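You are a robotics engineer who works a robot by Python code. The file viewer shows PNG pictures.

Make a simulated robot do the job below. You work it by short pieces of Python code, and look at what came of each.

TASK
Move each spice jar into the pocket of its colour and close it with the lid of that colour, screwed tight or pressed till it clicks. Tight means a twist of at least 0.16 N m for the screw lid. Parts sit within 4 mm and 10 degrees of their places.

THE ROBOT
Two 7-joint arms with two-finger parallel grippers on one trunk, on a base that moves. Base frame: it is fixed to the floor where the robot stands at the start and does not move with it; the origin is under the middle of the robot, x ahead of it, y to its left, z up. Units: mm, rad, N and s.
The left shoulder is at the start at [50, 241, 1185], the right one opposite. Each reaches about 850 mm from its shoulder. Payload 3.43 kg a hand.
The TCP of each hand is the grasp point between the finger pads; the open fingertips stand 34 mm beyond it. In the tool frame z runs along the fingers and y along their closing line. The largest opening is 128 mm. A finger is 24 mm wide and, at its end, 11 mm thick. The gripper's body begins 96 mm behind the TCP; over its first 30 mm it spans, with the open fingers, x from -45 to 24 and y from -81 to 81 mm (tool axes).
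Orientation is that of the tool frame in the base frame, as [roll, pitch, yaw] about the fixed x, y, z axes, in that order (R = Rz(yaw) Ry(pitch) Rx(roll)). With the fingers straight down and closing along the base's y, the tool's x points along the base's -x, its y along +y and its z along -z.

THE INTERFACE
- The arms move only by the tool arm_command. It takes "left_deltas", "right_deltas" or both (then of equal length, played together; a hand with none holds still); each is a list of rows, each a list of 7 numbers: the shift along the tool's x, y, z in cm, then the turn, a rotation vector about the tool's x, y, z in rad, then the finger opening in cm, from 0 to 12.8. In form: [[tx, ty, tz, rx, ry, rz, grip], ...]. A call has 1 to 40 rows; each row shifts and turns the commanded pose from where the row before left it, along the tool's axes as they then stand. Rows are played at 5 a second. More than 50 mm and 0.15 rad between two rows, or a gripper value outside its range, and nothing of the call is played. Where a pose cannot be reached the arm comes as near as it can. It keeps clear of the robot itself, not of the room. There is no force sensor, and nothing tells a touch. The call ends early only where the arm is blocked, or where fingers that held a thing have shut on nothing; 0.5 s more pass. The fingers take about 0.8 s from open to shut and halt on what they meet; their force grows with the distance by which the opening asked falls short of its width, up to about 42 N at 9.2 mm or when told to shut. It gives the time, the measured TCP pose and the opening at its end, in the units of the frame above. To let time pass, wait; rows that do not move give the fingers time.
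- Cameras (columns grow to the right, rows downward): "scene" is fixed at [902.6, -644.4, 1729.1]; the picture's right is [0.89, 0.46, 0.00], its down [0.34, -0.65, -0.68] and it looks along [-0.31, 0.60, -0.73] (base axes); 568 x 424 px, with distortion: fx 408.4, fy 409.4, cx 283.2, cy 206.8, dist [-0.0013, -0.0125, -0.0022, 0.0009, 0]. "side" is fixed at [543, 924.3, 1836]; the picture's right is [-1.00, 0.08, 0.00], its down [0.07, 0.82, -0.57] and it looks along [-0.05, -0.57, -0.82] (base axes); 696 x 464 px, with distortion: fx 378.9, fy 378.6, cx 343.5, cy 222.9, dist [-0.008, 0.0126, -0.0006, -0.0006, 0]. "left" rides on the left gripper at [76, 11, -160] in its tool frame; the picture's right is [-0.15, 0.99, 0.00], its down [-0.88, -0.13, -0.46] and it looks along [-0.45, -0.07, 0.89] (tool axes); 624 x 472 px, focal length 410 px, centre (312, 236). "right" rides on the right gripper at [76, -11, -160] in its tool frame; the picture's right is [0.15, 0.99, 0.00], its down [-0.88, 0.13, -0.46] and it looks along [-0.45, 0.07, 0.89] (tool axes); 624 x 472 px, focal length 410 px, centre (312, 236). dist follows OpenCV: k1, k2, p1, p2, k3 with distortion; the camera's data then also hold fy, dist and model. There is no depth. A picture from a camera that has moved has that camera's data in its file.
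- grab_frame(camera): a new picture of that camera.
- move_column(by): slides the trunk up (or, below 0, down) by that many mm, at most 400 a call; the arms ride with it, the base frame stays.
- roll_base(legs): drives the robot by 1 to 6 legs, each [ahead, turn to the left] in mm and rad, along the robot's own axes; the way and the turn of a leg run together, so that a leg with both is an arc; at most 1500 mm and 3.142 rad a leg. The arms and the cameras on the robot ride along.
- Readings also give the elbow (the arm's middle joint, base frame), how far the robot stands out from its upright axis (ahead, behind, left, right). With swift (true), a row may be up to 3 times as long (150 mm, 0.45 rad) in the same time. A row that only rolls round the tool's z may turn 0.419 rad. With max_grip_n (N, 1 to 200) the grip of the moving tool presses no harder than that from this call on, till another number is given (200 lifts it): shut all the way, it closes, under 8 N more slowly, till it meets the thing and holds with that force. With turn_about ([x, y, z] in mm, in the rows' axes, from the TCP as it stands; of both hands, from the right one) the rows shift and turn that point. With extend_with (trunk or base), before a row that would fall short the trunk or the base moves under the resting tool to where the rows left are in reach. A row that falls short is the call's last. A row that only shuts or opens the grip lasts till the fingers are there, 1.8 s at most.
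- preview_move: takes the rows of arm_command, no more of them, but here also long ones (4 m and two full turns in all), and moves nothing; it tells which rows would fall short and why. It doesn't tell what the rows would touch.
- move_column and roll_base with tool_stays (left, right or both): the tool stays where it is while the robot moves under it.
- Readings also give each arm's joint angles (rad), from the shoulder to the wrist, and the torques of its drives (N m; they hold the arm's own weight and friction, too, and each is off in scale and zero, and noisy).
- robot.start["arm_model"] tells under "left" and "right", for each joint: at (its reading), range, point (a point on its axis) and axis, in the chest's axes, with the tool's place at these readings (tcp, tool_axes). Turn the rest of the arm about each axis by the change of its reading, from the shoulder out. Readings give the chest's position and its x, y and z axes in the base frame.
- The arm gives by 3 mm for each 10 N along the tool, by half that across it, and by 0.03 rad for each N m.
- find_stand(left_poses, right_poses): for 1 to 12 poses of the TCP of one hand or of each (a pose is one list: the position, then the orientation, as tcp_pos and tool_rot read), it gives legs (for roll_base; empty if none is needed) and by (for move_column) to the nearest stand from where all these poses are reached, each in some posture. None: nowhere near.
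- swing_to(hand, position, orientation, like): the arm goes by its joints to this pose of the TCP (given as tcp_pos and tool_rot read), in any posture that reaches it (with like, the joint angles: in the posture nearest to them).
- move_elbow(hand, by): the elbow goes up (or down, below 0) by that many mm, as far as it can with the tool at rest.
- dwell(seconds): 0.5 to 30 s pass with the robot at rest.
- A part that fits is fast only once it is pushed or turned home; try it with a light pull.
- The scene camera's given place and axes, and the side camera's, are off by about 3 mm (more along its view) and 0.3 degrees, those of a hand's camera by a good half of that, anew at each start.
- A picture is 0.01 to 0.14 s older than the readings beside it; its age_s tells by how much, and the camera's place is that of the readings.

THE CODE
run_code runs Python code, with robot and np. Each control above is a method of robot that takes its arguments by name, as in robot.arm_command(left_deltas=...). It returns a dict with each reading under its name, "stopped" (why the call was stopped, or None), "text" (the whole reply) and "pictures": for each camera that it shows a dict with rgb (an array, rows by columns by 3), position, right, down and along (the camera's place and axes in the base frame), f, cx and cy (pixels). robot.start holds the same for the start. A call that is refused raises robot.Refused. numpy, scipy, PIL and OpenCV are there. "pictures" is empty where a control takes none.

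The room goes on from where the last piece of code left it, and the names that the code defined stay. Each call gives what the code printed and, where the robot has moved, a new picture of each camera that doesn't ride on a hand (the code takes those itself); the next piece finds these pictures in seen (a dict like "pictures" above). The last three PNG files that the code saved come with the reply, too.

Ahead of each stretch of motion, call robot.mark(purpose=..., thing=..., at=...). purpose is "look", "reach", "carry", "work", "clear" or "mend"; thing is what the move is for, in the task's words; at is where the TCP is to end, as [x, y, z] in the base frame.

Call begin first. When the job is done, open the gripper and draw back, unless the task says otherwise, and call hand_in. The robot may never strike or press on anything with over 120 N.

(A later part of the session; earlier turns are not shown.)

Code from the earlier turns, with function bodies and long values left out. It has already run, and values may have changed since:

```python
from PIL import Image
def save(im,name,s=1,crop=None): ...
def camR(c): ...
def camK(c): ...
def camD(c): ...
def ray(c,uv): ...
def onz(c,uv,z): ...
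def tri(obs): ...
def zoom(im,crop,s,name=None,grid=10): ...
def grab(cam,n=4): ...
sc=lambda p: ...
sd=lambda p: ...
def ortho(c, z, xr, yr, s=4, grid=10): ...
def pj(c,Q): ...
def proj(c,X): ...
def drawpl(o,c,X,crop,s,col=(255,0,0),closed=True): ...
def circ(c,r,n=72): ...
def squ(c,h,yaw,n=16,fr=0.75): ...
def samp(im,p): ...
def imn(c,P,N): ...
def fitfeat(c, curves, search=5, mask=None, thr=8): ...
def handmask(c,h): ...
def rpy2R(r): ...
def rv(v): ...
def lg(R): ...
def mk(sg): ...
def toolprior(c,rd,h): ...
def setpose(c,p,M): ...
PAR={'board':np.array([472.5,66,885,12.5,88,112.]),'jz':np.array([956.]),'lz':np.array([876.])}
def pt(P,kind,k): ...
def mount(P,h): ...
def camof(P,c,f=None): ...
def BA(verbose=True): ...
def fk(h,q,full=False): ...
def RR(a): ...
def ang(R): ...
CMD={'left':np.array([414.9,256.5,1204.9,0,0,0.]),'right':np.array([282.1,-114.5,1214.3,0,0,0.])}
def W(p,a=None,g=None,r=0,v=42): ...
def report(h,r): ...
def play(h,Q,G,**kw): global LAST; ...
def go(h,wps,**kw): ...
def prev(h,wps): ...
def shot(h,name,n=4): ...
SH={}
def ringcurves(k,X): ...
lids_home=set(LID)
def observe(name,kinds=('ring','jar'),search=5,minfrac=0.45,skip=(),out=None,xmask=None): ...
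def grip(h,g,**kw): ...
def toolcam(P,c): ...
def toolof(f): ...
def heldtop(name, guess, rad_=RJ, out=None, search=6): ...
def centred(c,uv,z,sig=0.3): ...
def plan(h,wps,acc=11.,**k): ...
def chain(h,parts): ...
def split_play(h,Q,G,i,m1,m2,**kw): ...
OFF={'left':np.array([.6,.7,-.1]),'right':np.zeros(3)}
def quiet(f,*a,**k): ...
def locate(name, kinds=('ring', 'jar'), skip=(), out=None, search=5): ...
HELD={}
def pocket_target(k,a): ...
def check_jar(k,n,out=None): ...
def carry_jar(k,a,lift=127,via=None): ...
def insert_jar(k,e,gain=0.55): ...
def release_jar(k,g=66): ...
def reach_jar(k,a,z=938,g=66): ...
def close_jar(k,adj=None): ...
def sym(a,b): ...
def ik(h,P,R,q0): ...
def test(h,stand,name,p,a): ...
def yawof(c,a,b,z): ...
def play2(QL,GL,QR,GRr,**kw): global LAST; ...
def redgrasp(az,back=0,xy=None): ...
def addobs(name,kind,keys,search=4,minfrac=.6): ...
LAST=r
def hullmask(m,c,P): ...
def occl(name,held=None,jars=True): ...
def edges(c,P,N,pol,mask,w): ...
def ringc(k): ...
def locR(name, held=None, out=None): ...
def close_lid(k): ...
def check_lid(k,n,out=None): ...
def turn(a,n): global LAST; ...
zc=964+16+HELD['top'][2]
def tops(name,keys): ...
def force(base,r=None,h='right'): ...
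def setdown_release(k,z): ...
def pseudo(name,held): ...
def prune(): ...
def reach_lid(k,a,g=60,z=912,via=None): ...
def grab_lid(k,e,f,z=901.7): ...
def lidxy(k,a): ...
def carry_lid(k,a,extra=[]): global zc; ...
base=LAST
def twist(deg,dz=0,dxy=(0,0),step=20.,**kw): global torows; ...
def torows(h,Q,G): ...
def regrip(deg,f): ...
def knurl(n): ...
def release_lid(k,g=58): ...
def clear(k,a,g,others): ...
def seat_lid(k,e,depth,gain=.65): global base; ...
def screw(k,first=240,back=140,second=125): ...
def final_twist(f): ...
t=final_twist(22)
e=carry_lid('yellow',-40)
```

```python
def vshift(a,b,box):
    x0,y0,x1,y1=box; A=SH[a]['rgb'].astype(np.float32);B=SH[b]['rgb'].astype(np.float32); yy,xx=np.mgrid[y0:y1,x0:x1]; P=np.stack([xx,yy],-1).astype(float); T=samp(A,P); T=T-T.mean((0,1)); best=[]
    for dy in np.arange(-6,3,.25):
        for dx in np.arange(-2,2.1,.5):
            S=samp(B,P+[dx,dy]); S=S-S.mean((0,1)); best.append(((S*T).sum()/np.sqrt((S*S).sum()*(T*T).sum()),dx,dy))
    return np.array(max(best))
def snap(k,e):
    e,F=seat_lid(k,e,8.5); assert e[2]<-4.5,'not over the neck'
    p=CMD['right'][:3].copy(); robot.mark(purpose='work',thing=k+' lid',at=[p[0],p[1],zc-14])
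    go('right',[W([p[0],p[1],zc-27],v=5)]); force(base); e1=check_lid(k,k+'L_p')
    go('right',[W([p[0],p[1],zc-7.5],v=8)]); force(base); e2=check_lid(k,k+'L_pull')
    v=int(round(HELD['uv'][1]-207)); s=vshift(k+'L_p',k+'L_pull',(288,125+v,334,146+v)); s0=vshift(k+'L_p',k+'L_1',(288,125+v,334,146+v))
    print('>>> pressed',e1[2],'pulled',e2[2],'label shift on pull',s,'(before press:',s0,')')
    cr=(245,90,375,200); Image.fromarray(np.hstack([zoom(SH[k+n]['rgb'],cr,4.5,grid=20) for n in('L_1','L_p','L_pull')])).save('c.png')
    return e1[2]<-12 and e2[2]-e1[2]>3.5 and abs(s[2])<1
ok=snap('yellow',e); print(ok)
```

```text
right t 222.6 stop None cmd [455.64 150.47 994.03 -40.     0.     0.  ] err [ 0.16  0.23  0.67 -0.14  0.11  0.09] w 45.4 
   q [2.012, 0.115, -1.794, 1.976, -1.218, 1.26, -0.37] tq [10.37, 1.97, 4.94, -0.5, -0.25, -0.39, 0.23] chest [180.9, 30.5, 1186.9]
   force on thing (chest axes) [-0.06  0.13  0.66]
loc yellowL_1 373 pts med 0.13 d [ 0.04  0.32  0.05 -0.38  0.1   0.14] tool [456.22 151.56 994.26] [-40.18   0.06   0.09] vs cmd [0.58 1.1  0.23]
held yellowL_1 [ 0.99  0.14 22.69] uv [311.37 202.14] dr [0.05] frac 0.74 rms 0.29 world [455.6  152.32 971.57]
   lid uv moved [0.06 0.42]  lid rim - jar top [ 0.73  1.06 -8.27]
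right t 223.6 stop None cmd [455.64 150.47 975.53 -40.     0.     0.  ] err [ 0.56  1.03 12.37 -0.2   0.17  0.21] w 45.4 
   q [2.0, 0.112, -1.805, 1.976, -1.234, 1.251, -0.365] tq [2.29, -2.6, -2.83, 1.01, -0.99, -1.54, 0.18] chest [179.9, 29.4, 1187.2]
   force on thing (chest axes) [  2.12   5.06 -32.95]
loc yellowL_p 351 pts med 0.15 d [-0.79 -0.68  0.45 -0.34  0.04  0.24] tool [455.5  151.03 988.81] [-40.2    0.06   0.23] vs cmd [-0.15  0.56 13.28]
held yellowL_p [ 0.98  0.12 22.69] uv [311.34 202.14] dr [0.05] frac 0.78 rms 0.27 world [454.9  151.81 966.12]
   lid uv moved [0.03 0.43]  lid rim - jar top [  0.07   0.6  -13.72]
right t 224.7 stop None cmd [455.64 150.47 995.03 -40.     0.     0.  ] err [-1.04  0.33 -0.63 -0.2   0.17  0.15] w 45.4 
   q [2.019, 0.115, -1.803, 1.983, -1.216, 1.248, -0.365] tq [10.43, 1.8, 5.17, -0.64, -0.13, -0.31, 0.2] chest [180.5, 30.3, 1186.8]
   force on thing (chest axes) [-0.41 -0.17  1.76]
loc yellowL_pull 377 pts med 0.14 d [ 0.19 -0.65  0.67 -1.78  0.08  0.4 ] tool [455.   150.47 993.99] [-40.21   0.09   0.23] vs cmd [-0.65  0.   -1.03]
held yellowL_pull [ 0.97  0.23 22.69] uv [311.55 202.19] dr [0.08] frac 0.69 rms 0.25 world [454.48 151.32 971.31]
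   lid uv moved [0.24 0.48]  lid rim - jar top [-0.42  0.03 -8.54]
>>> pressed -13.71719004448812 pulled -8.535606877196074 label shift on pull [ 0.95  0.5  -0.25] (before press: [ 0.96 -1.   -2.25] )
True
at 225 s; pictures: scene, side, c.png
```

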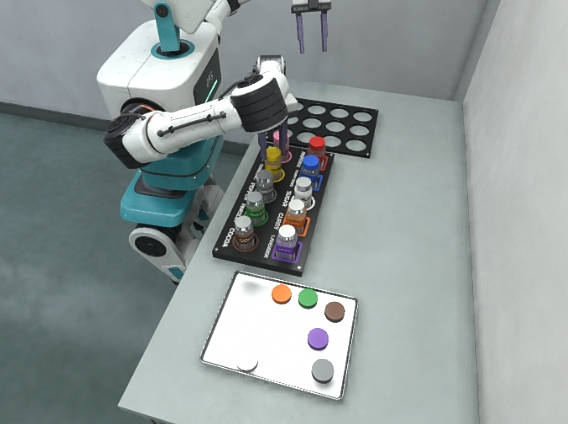

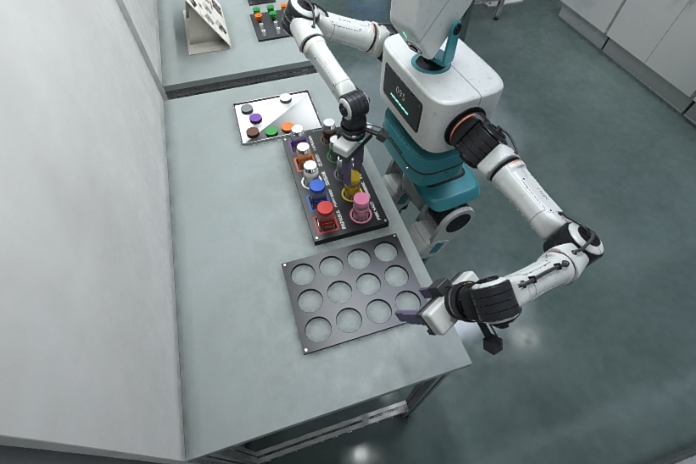

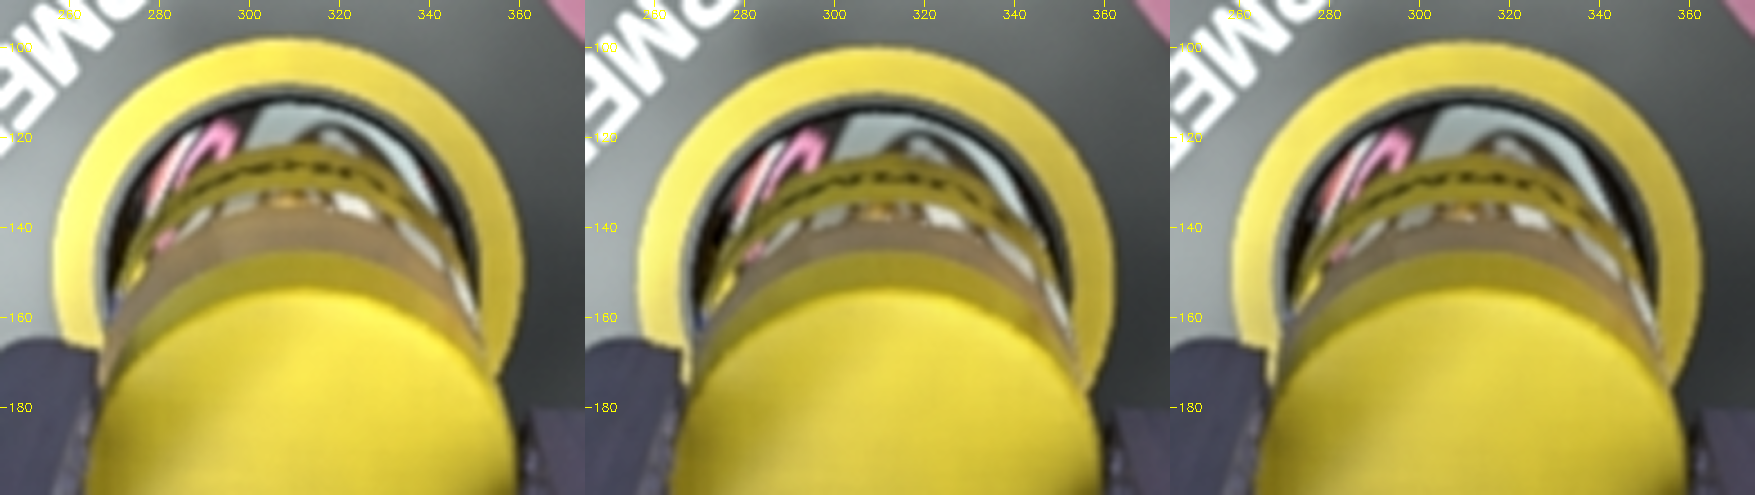

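```python
setdown_release('yellow',zc-14.8)
e=reach_lid('white',-77.5,g=58,z=919)
grab_lid('white',e,200)
e=carry_lid('white',-50)
```

```text
right t 225.5 stop None cmd [455.64 150.47 987.73 -40.     0.     0.  ] err [ 0.56 -0.47  0.57 -0.08 -0.11  0.32] w 45.4 
   q [2.011, 0.117, -1.812, 1.986, -1.229, 1.239, -0.365] tq [9.65, 1.17, 4.24, -0.74, -0.14, 0.07, 0.23] chest [180.3, 30.3, 1187.0]
right t 226.2 stop None cmd [455.64 150.47 987.73 -40.     0.     0.  ] err [ 0.56 -0.97 -0.13 -0.26 -0.06  0.21] w 60.5 
   q [2.009, 0.115, -1.813, 1.986, -1.23, 1.237, -0.363] tq [10.24, 1.37, 4.86, -0.55, -0.06, -0.24, 0.2] chest [180.5, 30.3, 1186.8]
22 rows: every row is in reach
right t 231.1 stop None cmd [ 672.13 -370.98  919.    -77.5     0.      0.  ] err [ 1.57  0.38 -1.8   0.17  0.17 -0.09] w 57.2 
   q [1.977, 1.667, -2.044, 1.777, -1.625, 1.515, -1.351] tq [5.17, -4.52, 5.85, 2.03, -0.11, -0.32, 0.18] chest [181.4, 30.8, 1185.5]
loc whiteL_a 128 pts med 0.18 d [ 0.22 -0.64 -0.71  0.01 -0.12  0.16] tool [ 673.68 -371.15  917.08] [-77.42   0.14  -0.09] vs cmd [ 1.55 -0.17 -1.92]
held whiteL_a [ 0.71 -0.78 37.35] uv [309.59 191.47] dr [-0.05] frac 0.92 rms 0.25 world [ 672.72 -370.73  879.72]
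   tcp - lid [ 0.96 -0.42 37.35]
right t 233.2 stop None cmd [ 671.36 -370.65  903.05  -77.5     0.      0.  ] err [ 0.24  0.45  0.05  0.17  0.17 -0.09] w 45.5 
   q [1.948, 1.667, -2.065, 1.782, -1.634, 1.466, -1.344] tq [5.01, -4.63, 5.79, 1.79, -0.07, -0.22, 0.19] chest [181.4, 30.8, 1185.5]
loc whiteL_g 36 pts med 0.11 d [-0.84  0.11  0.28  0.01  0.11  0.23] tool [ 670.71 -370.03  903.53] [-77.44   0.15  -0.06] vs cmd [-0.65  0.62  0.48]
held whiteL_g [-1.45  0.15 23.81] uv [310.68 205.87] dr [0.09] frac 0.76 rms 0.25 world [ 671.17 -371.48  879.72]
22 rows: every row is in reach
right t 237.6 stop None cmd [ 580.29   89.54 1011.65  -50.      0.      0.  ] err [-0.89  2.56 -3.25 -0.05 -0.06 -0.21] w 45.5 
   q [1.965, 0.431, -1.831, 1.873, -1.246, 1.388, -0.585] tq [12.04, 0.69, 5.25, -0.12, -0.12, -0.29, 0.22] chest [181.6, 30.3, 1187.5]
loc whiteL_h 222 pts med 0.19 d [ 0.27 -0.91  0.07  0.1  -0.2   0.27] tool [ 580.1    91.65 1008.67] [-50.11  -0.04  -0.24] vs cmd [-0.19  2.11 -2.99]
held whiteL_h [-1.4   0.09 23.81] uv [310.57 205.77] dr [0.14] frac 0.76 rms 0.27 world [580.98  90.58 984.85]
   lid uv moved [-0.11 -0.1 ]  lid rim - jar top [-1.04  1.82  5.01]
   top green [0.49 1.3 ] [0.17] 0.85
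   top grey [0.5  1.24] [0.06] 0.88
at 238 s; pictures: scene, side, b.png, a.png
```

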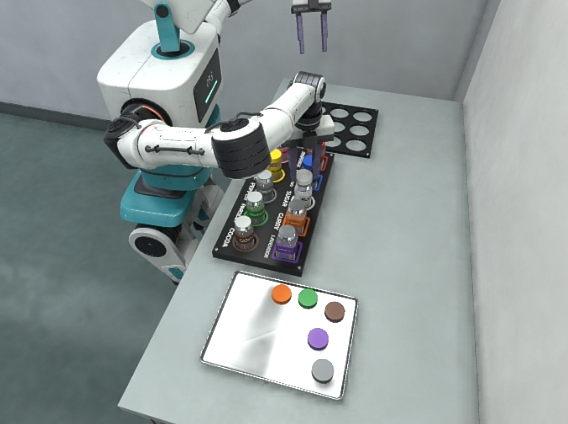

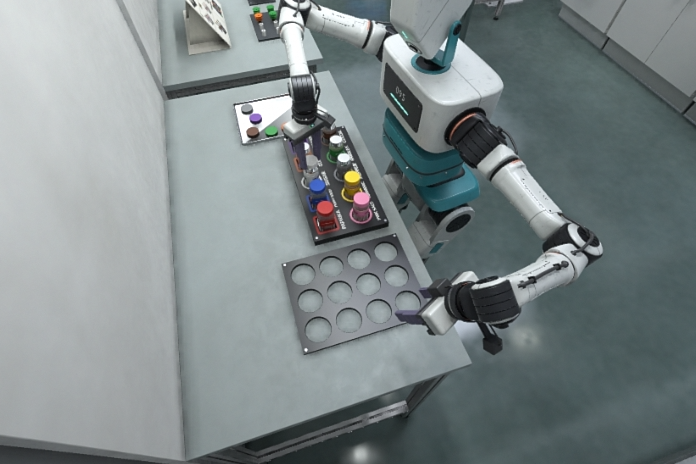

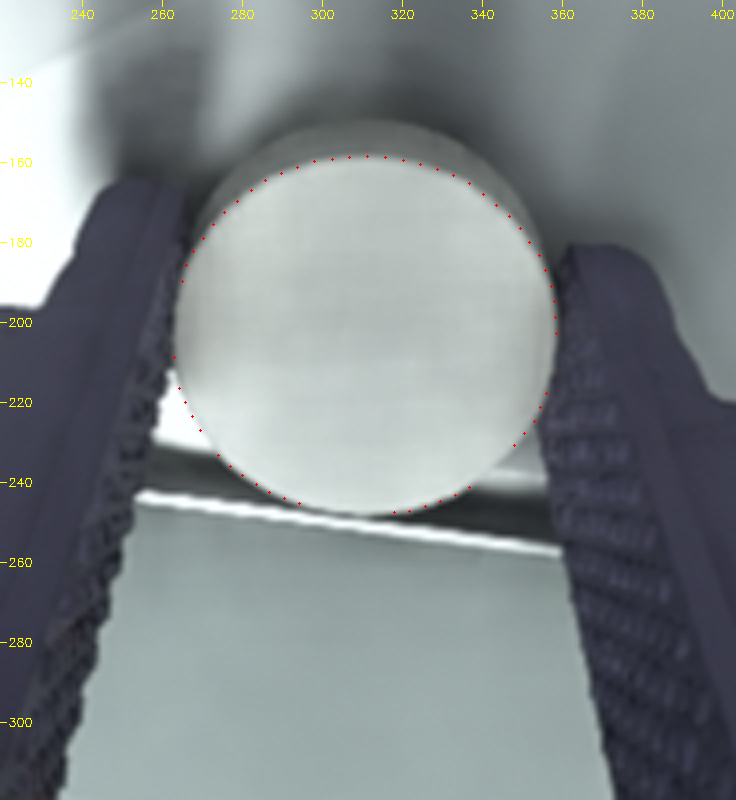

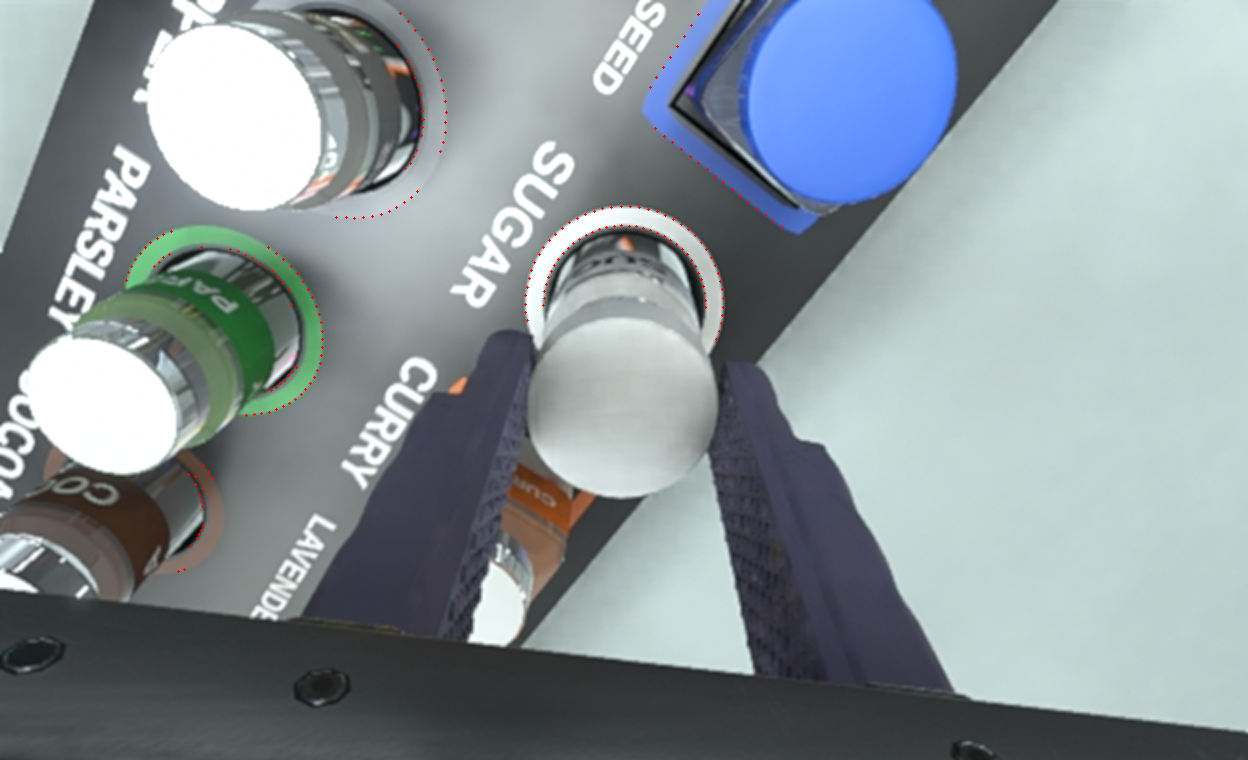

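```python
for k in('green','grey'): PAR['top'+k]=PAR['top'+k]+[.3,.9]
ok=snap('white',e); print(ok)
```

```text
right t 238.9 stop None cmd [580.97  88.35 995.15 -50.     0.     0.  ] err [-0.47 -0.75 -0.25 -0.05 -0.06 -0.21] w 45.5 
   q [1.943, 0.438, -1.85, 1.885, -1.279, 1.365, -0.578] tq [11.58, -0.18, 5.1, -0.45, -0.03, -0.24, 0.14] chest [181.6, 30.3, 1187.5]
   force on thing (chest axes) [-0.2   0.   -0.53]
loc whiteL_1 215 pts med 0.16 d [ 0.49  0.67  0.05  0.06 -0.15  0.11] tool [581.2   88.79 994.31] [-50.14  -0.09  -0.16] vs cmd [ 0.23  0.43 -0.84]
held whiteL_1 [-1.44  0.07 23.81] uv [310.53 205.84] dr [0.15] frac 0.81 rms 0.3 world [582.1   87.71 970.5 ]
   lid uv moved [-0.16 -0.03]  lid rim - jar top [ 0.07 -0.98 -9.34]
right t 239.9 stop None cmd [580.97  88.35 976.65 -50.     0.     0.  ] err [ 1.13  1.25 12.45 -0.11  0.06  0.26] w 45.5 
   q [1.929, 0.433, -1.857, 1.883, -1.299, 1.354, -0.574] tq [3.62, -1.85, -1.42, 0.95, -0.46, -0.98, 0.21] chest [180.7, 30.7, 1188.0]
   force on thing (chest axes) [  2.01   2.35 -25.33]
loc whiteL_p 223 pts med 0.17 d [-0.16 -0.44  0.24  0.22 -0.26  0.2 ] tool [581.52  89.63 988.88] [-50.12   0.04   0.2 ] vs cmd [ 0.55  1.28 12.22]
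held whiteL_p [-1.45  0.11 23.81] uv [310.59 205.86] dr [0.18] frac 0.75 rms 0.3 world [582.6   88.63 965.07]
   lid uv moved [-0.09 -0.01]  lid rim - jar top [  0.64  -0.04 -14.77]
right t 240.8 stop None cmd [580.97  88.35 996.15 -50.     0.     0.  ] err [ 1.33  0.25  0.95  0.   -0.17  0.09] w 45.5 
   q [1.955, 0.442, -1.859, 1.89, -1.272, 1.356, -0.583] tq [12.61, 0.64, 5.6, 0.1, 0.2, 0.08, 0.22] chest [181.5, 30.1, 1187.4]
   force on thing (chest axes) [-1.47 -1.09  2.54]
loc whiteL_pull 226 pts med 0.17 d [-0.3  -0.14 -0.41  0.14 -0.2   0.31] tool [581.95  88.25 996.22] [-50.13  -0.17   0.03] vs cmd [ 0.98 -0.11  0.06]
held whiteL_pull [-1.44  0.1  23.81] uv [310.59 205.84] dr [0.15] frac 0.78 rms 0.26 world [582.92  87.27 972.4 ]
   lid uv moved [-0.09 -0.03]  lid rim - jar top [ 0.89 -1.39 -7.44]
>>> pressed -14.774030534724261 pulled -7.439731817089296 label shift on pull [ 0.91  0.5  -0.25] (before press: [ 0.89  2.   -2.  ] )
True
at 241 s; pictures: scene, side, c.png
```

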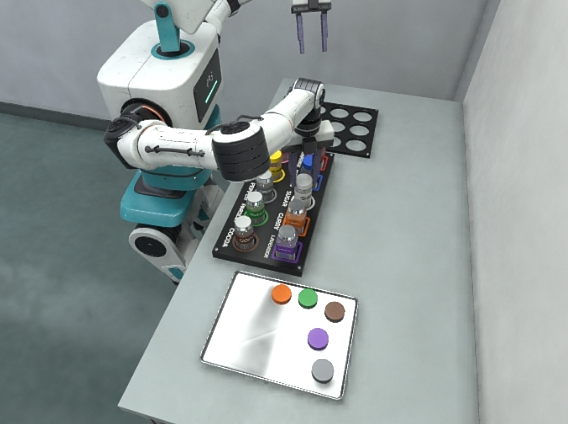

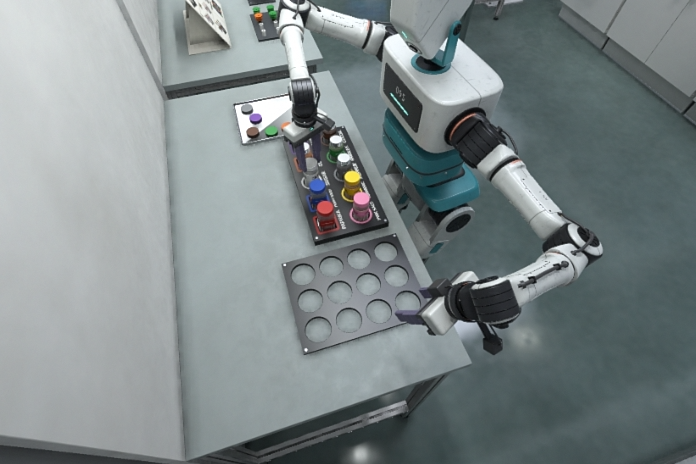

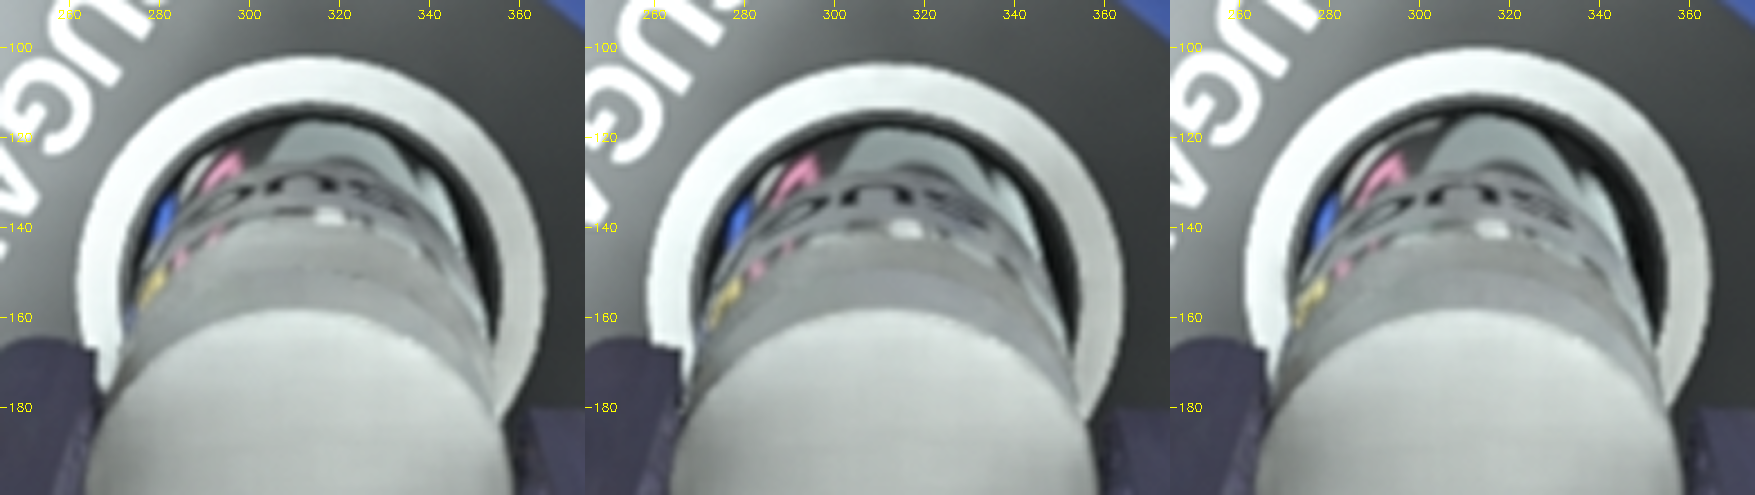

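```python
def zhome(k): return toolof(k+'L_p')[0][2]-0.9
setdown_release('white',zhome('white'))
e=reach_lid('grey',-38,g=57,z=920)
grab_lid('grey',e,200)
e=carry_lid('grey',-45)
ok=snap('grey',e); print(ok)
```

```text
right t 241.5 stop None cmd [580.97  88.35 987.98 -50.     0.     0.  ] err [ 2.03  0.35  0.02 -0.05  0.17 -0.09] w 45.5 
   q [1.941, 0.433, -1.868, 1.883, -1.286, 1.349, -0.579] tq [11.89, -0.07, 4.75, 0.07, -0.1, -0.47, 0.21] chest [181.1, 29.9, 1187.7]
right t 242.2 stop None cmd [580.97  88.35 987.98 -50.     0.     0.  ] err [ 0.83  0.25 -0.78 -0.05  0.17 -0.09] w 60.4 
   q [1.941, 0.431, -1.869, 1.885, -1.288, 1.347, -0.578] tq [11.57, 0.44, 5.44, -0.34, -0.02, -0.22, 0.16] chest [181.4, 30.0, 1187.6]
20 rows: every row is in reach
right t 246.6 stop None cmd [ 822.66 -317.44  920.    -38.      0.      0.  ] err [ 0.44  0.34 -2.7  -0.31 -0.06 -0.15] w 56.4 
   q [1.747, 1.1, -1.977, 1.126, -1.389, 1.384, -2.162] tq [11.59, -1.68, 4.83, 0.64, -0.11, -0.28, 0.21] chest [181.4, 30.0, 1187.8]
loc greyL_a 152 pts med 0.33 d [ 0.19  0.56 -0.08  0.27 -0.41  0.05] tool [ 822.52 -316.51  917.55] [-38.37  -0.06  -0.17] vs cmd [-0.14  0.93 -2.45]
held greyL_a [-1.05  0.09 37.83] uv [310.78 194.55] dr [-0.23] frac 0.72 rms 0.32 world [ 823.3  -317.16  879.72]
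   tcp - lid [-0.77  0.65 37.83]
right t 248.6 stop None cmd [ 823.28 -317.96  903.41  -38.      0.      0.  ] err [ 1.92 -0.84 -0.01 -0.08 -0.23 -0.21] w 45.8 
   q [1.71, 1.091, -1.974, 1.107, -1.384, 1.353, -2.176] tq [11.42, -1.71, 4.76, 0.29, -0.04, -0.19, 0.19] chest [181.4, 30.0, 1187.8]
loc greyL_g 81 pts med 0.21 d [-0.07  0.98 -2.01  0.05 -0.02 -0.06] tool [ 824.77 -317.28  901.5 ] [-38.07  -0.18  -0.19] vs cmd [ 1.49  0.68 -1.92]
held greyL_g [ 1.56 -0.26 21.78] uv [310.71 201.65] dr [-0.37] frac 0.71 rms 0.31 world [ 823.28 -316.54  879.72]
24 rows: every row is in reach
right t 253.2 stop None cmd [ 474.5    64.71 1009.62  -45.      0.      0.  ] err [-0.3  -1.51 -1.42 -0.18 -0.   -0.09] w 45.8 
   q [2.063, 0.421, -1.803, 2.229, -1.216, 1.292, -0.33] tq [10.16, 0.82, 4.45, -0.31, -0.09, -0.28, 0.22] chest [180.6, 30.5, 1189.2]
loc greyL_h 362 pts med 0.14 d [-0.5   0.29  1.06 -0.01 -0.15  0.94] tool [ 473.75   64.03 1009.77] [-45.21   0.02  -0.03] vs cmd [-0.75 -0.69  0.15]
held greyL_h [ 1.45 -0.   21.78] uv [311.21 201.93] dr [-0.35] frac 0.72 rms 0.27 world [472.73  65.04 987.99]
   lid uv moved [0.5  0.29]  lid rim - jar top [-1.45 -0.91  8.14]
right t 254.3 stop None cmd [475.45  65.3  993.12 -45.     0.     0.  ] err [-0.05 -1.2  -1.32 -0.18  0.11 -0.09] w 45.8 
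   q [2.032, 0.408, -1.836, 2.231, -1.269, 1.267, -0.316] tq [10.05, 0.21, 4.37, -0.15, -0.22, -0.26, 0.21] chest [180.4, 30.4, 1189.2]
   force on thing (chest axes) [ 0.34  0.05 -0.92]
loc greyL_1 371 pts med 0.18 d [ 0.73  0.19  1.63 -0.08 -0.27  1.84] tool [475.47  65.55 993.3 ] [-45.3    0.06  -0.1 ] vs cmd [0.02 0.24 0.17]
held greyL_1 [ 1.42 -0.02 21.78] uv [311.18 201.98] dr [-0.32] frac 0.71 rms 0.22 world [474.45  66.5  971.51]
   lid uv moved [0.47 0.33]  lid rim - jar top [ 0.26  0.57 -8.33]
right t 255.3 stop None cmd [475.45  65.3  974.62 -45.     0.     0.  ] err [ 0.55  0.4  14.98 -0.13 -0.06  0.15] w 45.8 
   q [2.019, 0.407, -1.843, 2.229, -1.286, 1.262, -0.316] tq [1.35, -2.79, -4.11, 1.18, -1.5, -1.2, 0.25] chest [179.9, 29.6, 1188.7]
   force on thing (chest axes) [  4.77   4.3  -40.78]
loc greyL_p 355 pts med 0.16 d [-0.91 -0.63  0.3   0.09 -2.57  1.86] tool [474.81  65.44 989.68] [-45.24   0.1    0.18] vs cmd [-0.64  0.14 15.06]
held greyL_p [ 1.37  0.07 21.78] uv [311.35 202.1 ] dr [-0.31] frac 0.72 rms 0.22 world [473.97  66.48 967.9 ]
   lid uv moved [0.63 0.46]  lid rim - jar top [ -0.26   0.57 -11.94]
right t 256.3 stop None cmd [475.45  65.3  994.12 -45.     0.     0.  ] err [ 1.45  0.8  -1.22 -0.13 -0.11 -0.38] w 45.8 
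   q [2.025, 0.41, -1.829, 2.224, -1.265, 1.276, -0.323] tq [10.56, 1.21, 5.24, -1.37, -0.44, -0.2, 0.14] chest [181.3, 31.1, 1187.6]
   force on thing (chest axes) [1.52 0.02 2.72]
loc greyL_pull 375 pts med 0.17 d [ 0.06 -0.22  1.33 -0.04 -0.68  1.06] tool [476.12  65.77 993.82] [-45.19  -0.07  -0.36] vs cmd [ 0.67  0.47 -0.3 ]
held greyL_pull [ 1.26 -0.02 21.78] uv [311.13 202.29] dr [-0.31] frac 0.68 rms 0.28 world [475.1   66.57 972.05]
   lid uv moved [0.42 0.65]  lid rim - jar top [ 0.72  0.72 -7.79]
>>> pressed -11.941437396911283 pulled -7.794290865378343 label shift on pull [0.96 0.   0.  ] (before press: [ 0.96 -0.5  -2.5 ] )
False
at 256 s; pictures: scene, side, b.png, a.png, c.png
```

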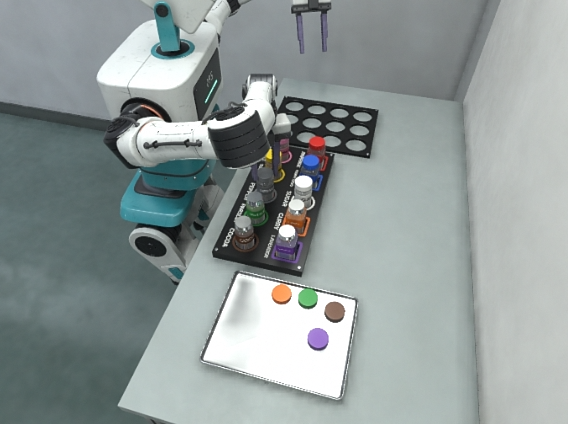

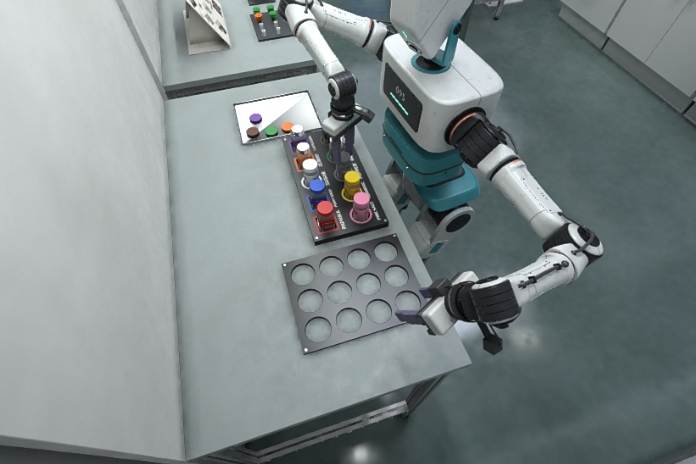

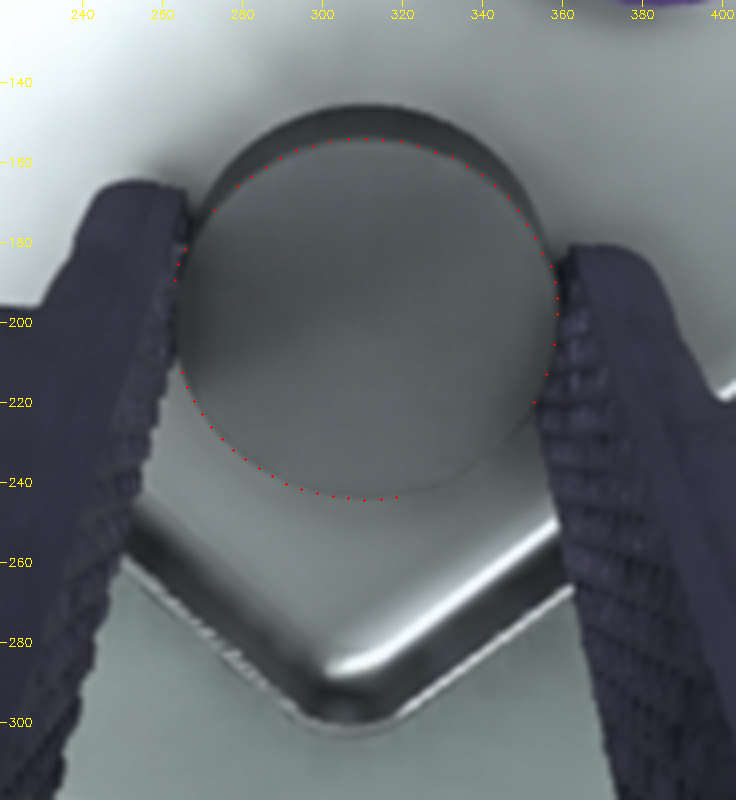

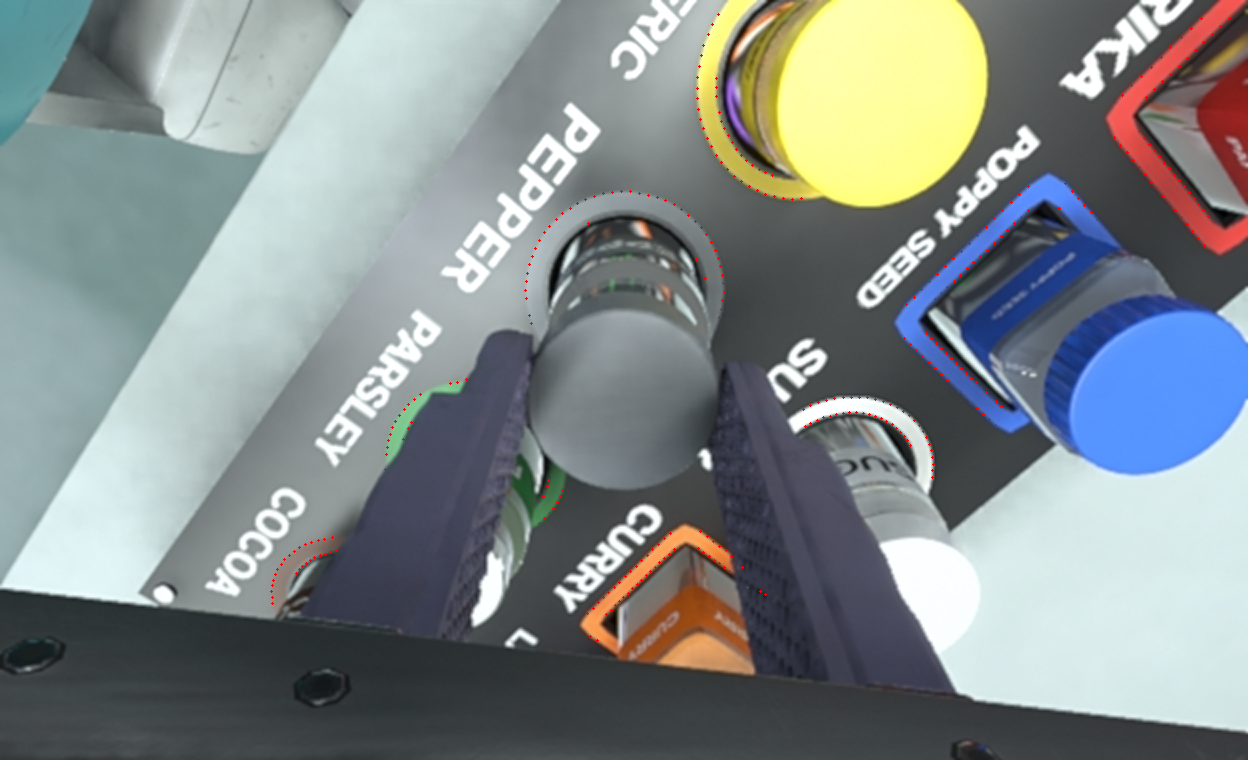

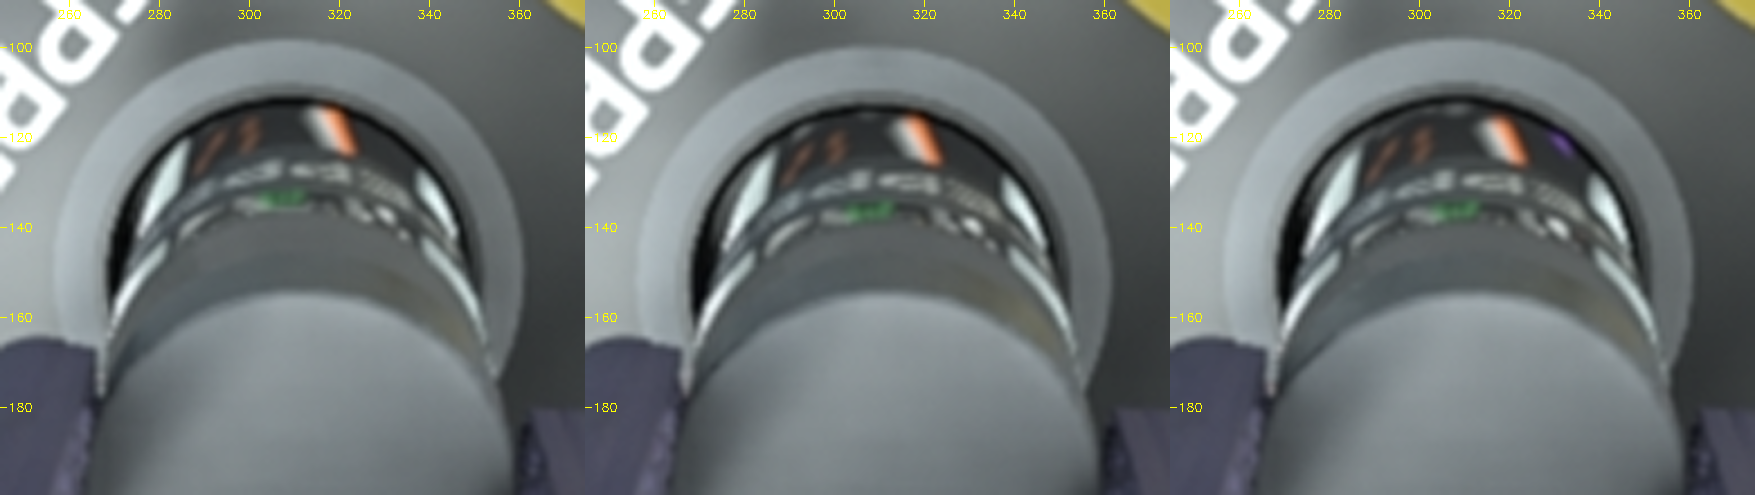

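```python
setdown_release('grey',zhome('grey'))
p=CMD['right'][:3].copy(); go('right',[W([p[0],p[1],1040],v=30)])
x,y=PAR['lidpurple']; robot.mark(purpose='reach',thing='purple lid',at=[x,y,901])
turn(-0.205,'turn3'); OFF['right']=np.zeros(3)
def reach_lid(k,a,g=60,z=920):
    p=CMD['right'][:3].copy(); x,y=PAR['lid'+k]-OFF['right'][:2]
    wp=([W([p[0],p[1],1040],r=22,v=30)] if p[2]<1030 else [])+[W([x,y,1040],a,g,r=50),W([x,y,z],a,v=24)]
    assert 'every row' in prev('right',wp)
    robot.mark(purpose='reach',thing=k+' lid',at=[x,y,901]); go('right',wp)
    n=k+'L_a'; shot('right',n); p,R=locR(n,None,'a.png'); t,uv,X=heldtop(n,R.T@(pt(PAR,'lid',k)-p),23.35); e=p-X; print('   tcp - lid',e); return e
def close_lid(k):
    lids_home.discard(k); n=k+'L_g'; shot('right',n); p,R=locR(n,np.array([0,0,21.])); z=0.7*SH[n]['tool'][0][2]+0.3*p[2]
    top,uv,X=heldtop(n,[0,0,z-PAR['lz'][0]+.3],23.35,out='b.png'); HELD['top']=top; HELD['uv']=uv
    assert 43<LAST['right_gripper_width']<50
e=reach_lid('purple',-12,g=58)
grab_lid('purple',e,17)
e=carry_lid('purple',40)
print(robot.preview_move(right_deltas=[[0,0,2,0,0,0,0]]+[[0,0,0.0,0,0,0.4,0]]*13)['text'])
```

```text
right t 256.8 stop None cmd [475.45  65.3  988.78 -45.     0.     0.  ] err [ 1.55  0.1   0.32 -0.13 -0.11 -0.32] w 45.8 
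   q [2.016, 0.408, -1.836, 2.225, -1.278, 1.271, -0.319] tq [9.8, 0.04, 4.27, -0.84, -0.79, -0.26, 0.24] chest [181.3, 31.1, 1187.9]
right t 257.8 stop None cmd [475.45  65.3  988.78 -45.     0.     0.  ] err [ 1.55  0.2   0.02 -0.24  0.11  0.15] w 59.9 
   q [2.019, 0.408, -1.836, 2.232, -1.286, 1.267, -0.309] tq [10.3, 0.65, 4.56, 0.06, -0.12, -0.27, 0.23] chest [181.3, 31.2, 1187.9]
right t 258.8 stop None cmd [ 475.45   65.3  1040.    -45.      0.      0.  ] err [ 0.65 -0.3   0.4  -0.24  0.11  0.26] w 59.9 
   q [2.114, 0.436, -1.74, 2.196, -1.129, 1.353, -0.368] tq [9.1, 0.22, 4.24, -1.32, -0.02, -0.17, 0.15] chest [180.8, 30.5, 1186.3]
None [179.7, 31.9, 0.12]
[ 473.7   572.54 1075.    -63.65   27.98    0.02]
[ 476.01    5.69 1039.88  -56.72    0.11    0.11]
18 rows: every row is in reach
right t 264.3 stop None cmd [ 786.26 -258.22  920.    -12.      0.      0.  ] err [ 2.94  0.32  0.3  -0.12 -0.06  0.09] w 57.1 
   q [1.7, 0.766, -1.906, 1.157, -1.382, 1.384, -2.456] tq [14.45, -0.36, 5.06, 0.6, 0.0, -0.1, 0.21] chest [181.1, 30.5, 1184.0]
loc purpleL_a 188 pts med 0.34 d [-0.9  -0.71 -1.04 -0.07  0.02  0.96] tool [ 787.6  -258.32  919.11] [-12.24  -0.09   0.12] vs cmd [ 1.34 -0.1  -0.89]
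held purpleL_a [ 1.21 -0.48 39.39] uv [310.33 189.23] dr [-0.17] frac 0.92 rms 0.22 world [ 786.27 -258.44  879.72]
   tcp - lid [ 1.33  0.12 39.39]
right t 266.2 stop None cmd [ 785.19 -258.32  902.33  -12.      0.      0.  ] err [ 0.51 -1.38 -0.43 -0.12 -0.06  0.21] w 46.0 
   q [1.665, 0.77, -1.908, 1.159, -1.395, 1.349, -2.456] tq [14.2, -0.91, 4.97, 0.37, -0.06, -0.22, 0.18] chest [180.9, 30.3, 1184.4]
loc purpleL_g 124 pts med 0.21 d [-0.11 -0.08  0.03 -0.23  0.18  2.5 ] tool [ 785.94 -259.43  901.79] [-12.31  -0.12   0.22] vs cmd [ 0.75 -1.12 -0.54]
held purpleL_g [-0.28  0.08 22.34] uv [310.87 204.82] dr [-0.09] frac 0.85 rms 0.18 world [ 786.21 -259.32  879.44]
18 rows: every row is in reach
right t 269.8 stop None cmd [ 620.16  -83.66 1010.18   40.      0.      0.  ] err [ 0.64 -0.04 -0.38 -0.2   0.06  0.03] w 46.0 
   q [1.88, 0.724, -1.756, 1.911, -1.346, 1.517, -2.56] tq [11.42, -0.61, 5.36, 0.45, -0.15, -0.29, 0.24] chest [181.9, 31.9, 1186.3]
loc purpleL_h 495 pts med 0.18 d [-0.39  0.19  0.65 -2.05 -0.06 -0.82] tool [ 620.3   -83.67 1010.31] [39.8   0.03  0.12] vs cmd [ 0.14 -0.01  0.13]
held purpleL_h [-0.27  0.16 22.34] uv [311.04 204.81] dr [-0.1] frac 0.83 rms 0.22 world [620.38 -83.34 987.97]
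   lid uv moved [ 0.17 -0.  ]  lid rim - jar top [0.1  0.06 8.13]
   top green [ 0.04 -0.34] [0.08] 0.74
every row is in reach
at 270 s; pictures: scene, side, b.png, a.png
```

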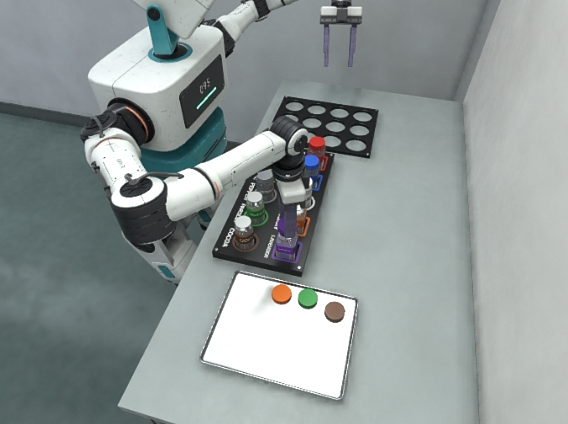

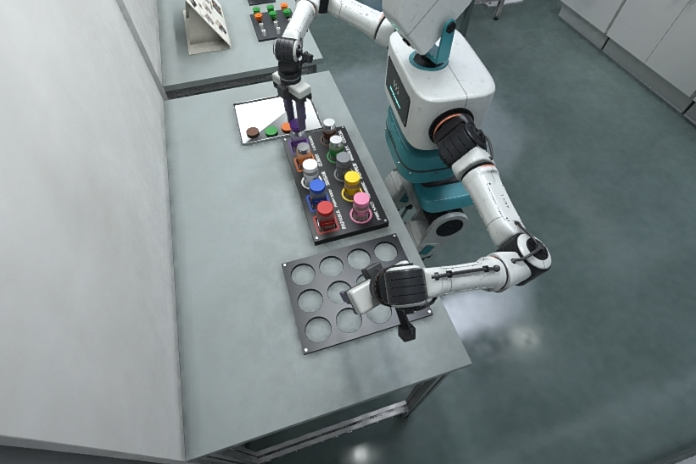

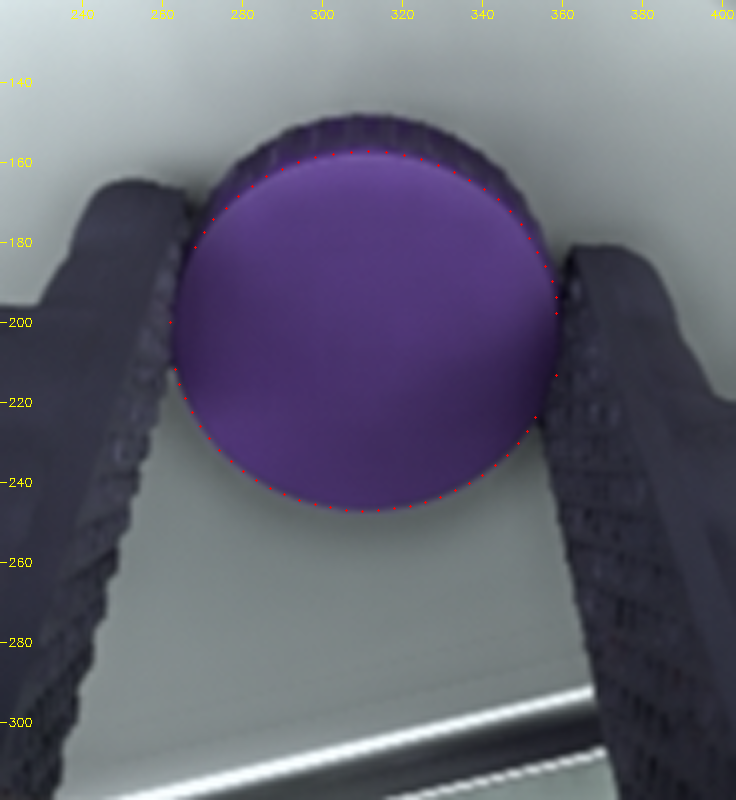

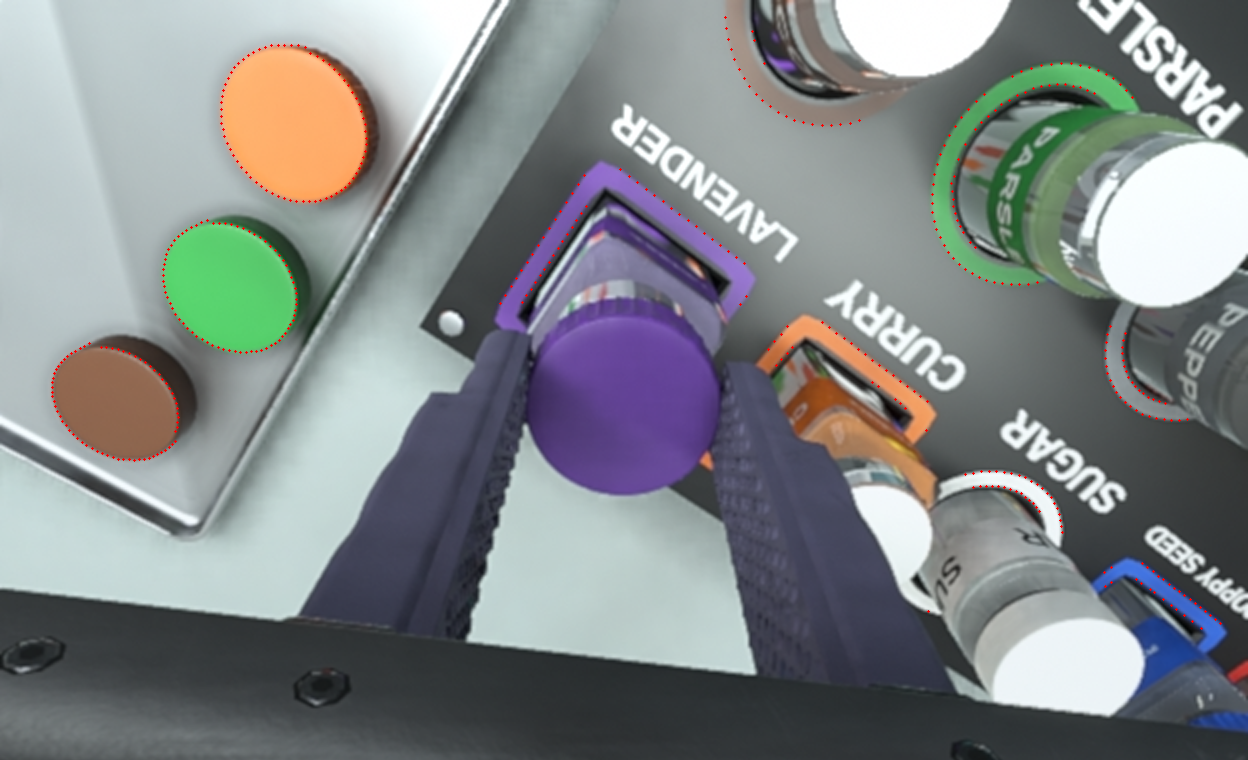

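```python
def screw(k,first=210,back=165,second=152):
    robot.mark(purpose='work',thing=k+' lid',at=[*PAR['top'+k],zc-14])
    t=twist(first); e=check_lid(k,k+'L_t1'); print('>>>',first,round(t,2)); tot=first
    if t<0.3:
        regrip(back,22); t=twist(second,0.8); tot+=second; e=check_lid(k,k+'L_t2','a.png'); print('>>>',tot,round(t,2))
        while t<0.33 and tot<420:
            t=twist(16,step=9); tot+=16; e=quiet(check_lid,k,k+'L_t%d'%tot,'a.png'); print('>>>',tot,round(t,2),e)
    return t
e,F=seat_lid('purple',e,12.7); assert e[2]<-8
t=screw('purple')
```

```text
right t 271.1 stop None cmd [620.09 -83.7  989.48  40.     0.     0.  ] err [-1.09 -1.5   0.72 -0.2   0.17  0.03] w 46.0 
   q [1.843, 0.726, -1.773, 1.923, -1.388, 1.484, -2.552] tq [10.09, -0.94, 4.7, 0.59, 0.05, -0.17, 0.13] chest [181.7, 31.9, 1186.4]
   force on thing (chest axes) [-0.79 -0.07 -2.14]
loc purpleL_1 494 pts med 0.16 d [ 1.08  0.64  0.46 -1.45  0.11  0.23] tool [619.94 -83.99 990.67] [39.75  0.09  0.09] vs cmd [-0.16 -0.3   1.19]
held purpleL_1 [-0.31  0.15 22.34] uv [311.02 204.89] dr [-0.09] frac 0.79 rms 0.26 world [620.08 -83.63 968.33]
   lid uv moved [0.15 0.07]  lid rim - jar top [ -0.22  -0.25 -11.51]
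right t 273.8 stop None cmd [ 620.09  -83.7   989.48 -170.      0.      0.  ] err [ 1.21  0.5  -0.78 -0.03 -0.06 -0.21] w 46.0 
   q [2.042, 0.672, -2.021, 1.922, -1.269, 1.319, 1.068] tq [12.11, -0.32, 5.72, -0.91, -0.23, 0.25, 0.16] chest [182.0, 32.0, 1186.0]
loc purpleL_t1 430 pts med 0.14 d [-0.16  0.16  1.01 -0.73 -1.54 -0.17] tool [620.19 -83.25 989.55] [-170.02    0.02   -0.11] vs cmd [0.1  0.45 0.07]
held purpleL_t1 [-0.68  0.05 22.34] uv [310.7  205.56] dr [-0.31] frac 0.75 rms 0.24 world [619.52 -83.38 967.21]
   lid uv moved [-0.18  0.75]  lid rim - jar top [ -0.42   0.11 -12.63]
>>> 210 -0.03
right t 277.5 stop None cmd [620.09 -83.7  989.48  -5.     0.     0.  ] err [ 1.01  0.2   0.32  0.04 -0.    0.15] w 45.8 
   q [1.873, 0.721, -1.81, 1.923, -1.372, 1.457, -1.773] tq [11.67, -1.2, 5.36, 0.23, -0.07, -0.16, 0.19] chest [181.8, 31.9, 1186.4]
right t 280.0 stop None cmd [ 620.09  -83.7   988.68 -157.      0.      0.  ] err [ 0.21  0.3   0.72  0.43 -0.11 -0.49] w 45.8 
   q [2.026, 0.686, -2.002, 1.923, -1.278, 1.328, 0.833] tq [11.74, -0.38, 4.36, -0.73, -0.43, 0.46, 0.49] chest [181.7, 32.1, 1186.4]
loc purpleL_t2 440 pts med 0.17 d [-0.17 -0.18  0.38  0.33 -2.27  0.14] tool [620.17 -84.1  989.85] [-156.62    0.     -0.53] vs cmd [ 0.07 -0.4   1.17]
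held purpleL_t2 [-1.01 -0.32 22.34] uv [309.83 206.1 ] dr [-0.41] frac 0.64 rms 0.29 world [619.03 -84.02 967.51]
   lid uv moved [-1.04  1.28]  lid rim - jar top [ -0.53  -0.54 -12.33]
>>> 362 0.3
right t 280.7 stop None cmd [ 620.09  -83.7   988.68 -173.      0.      0.  ] err [-0.19  0.5   0.92  1.14 -0.06 -0.21] w 46.1 
   q [2.039, 0.677, -2.018, 1.925, -1.272, 1.321, 1.103] tq [11.97, -1.19, 4.7, -0.86, -0.11, -0.36, 0.78] chest [181.9, 31.8, 1186.4]
>>> 378 0.59 [ -0.9   -0.5  -12.13]
at 281 s; pictures: scene, side, a.png
```

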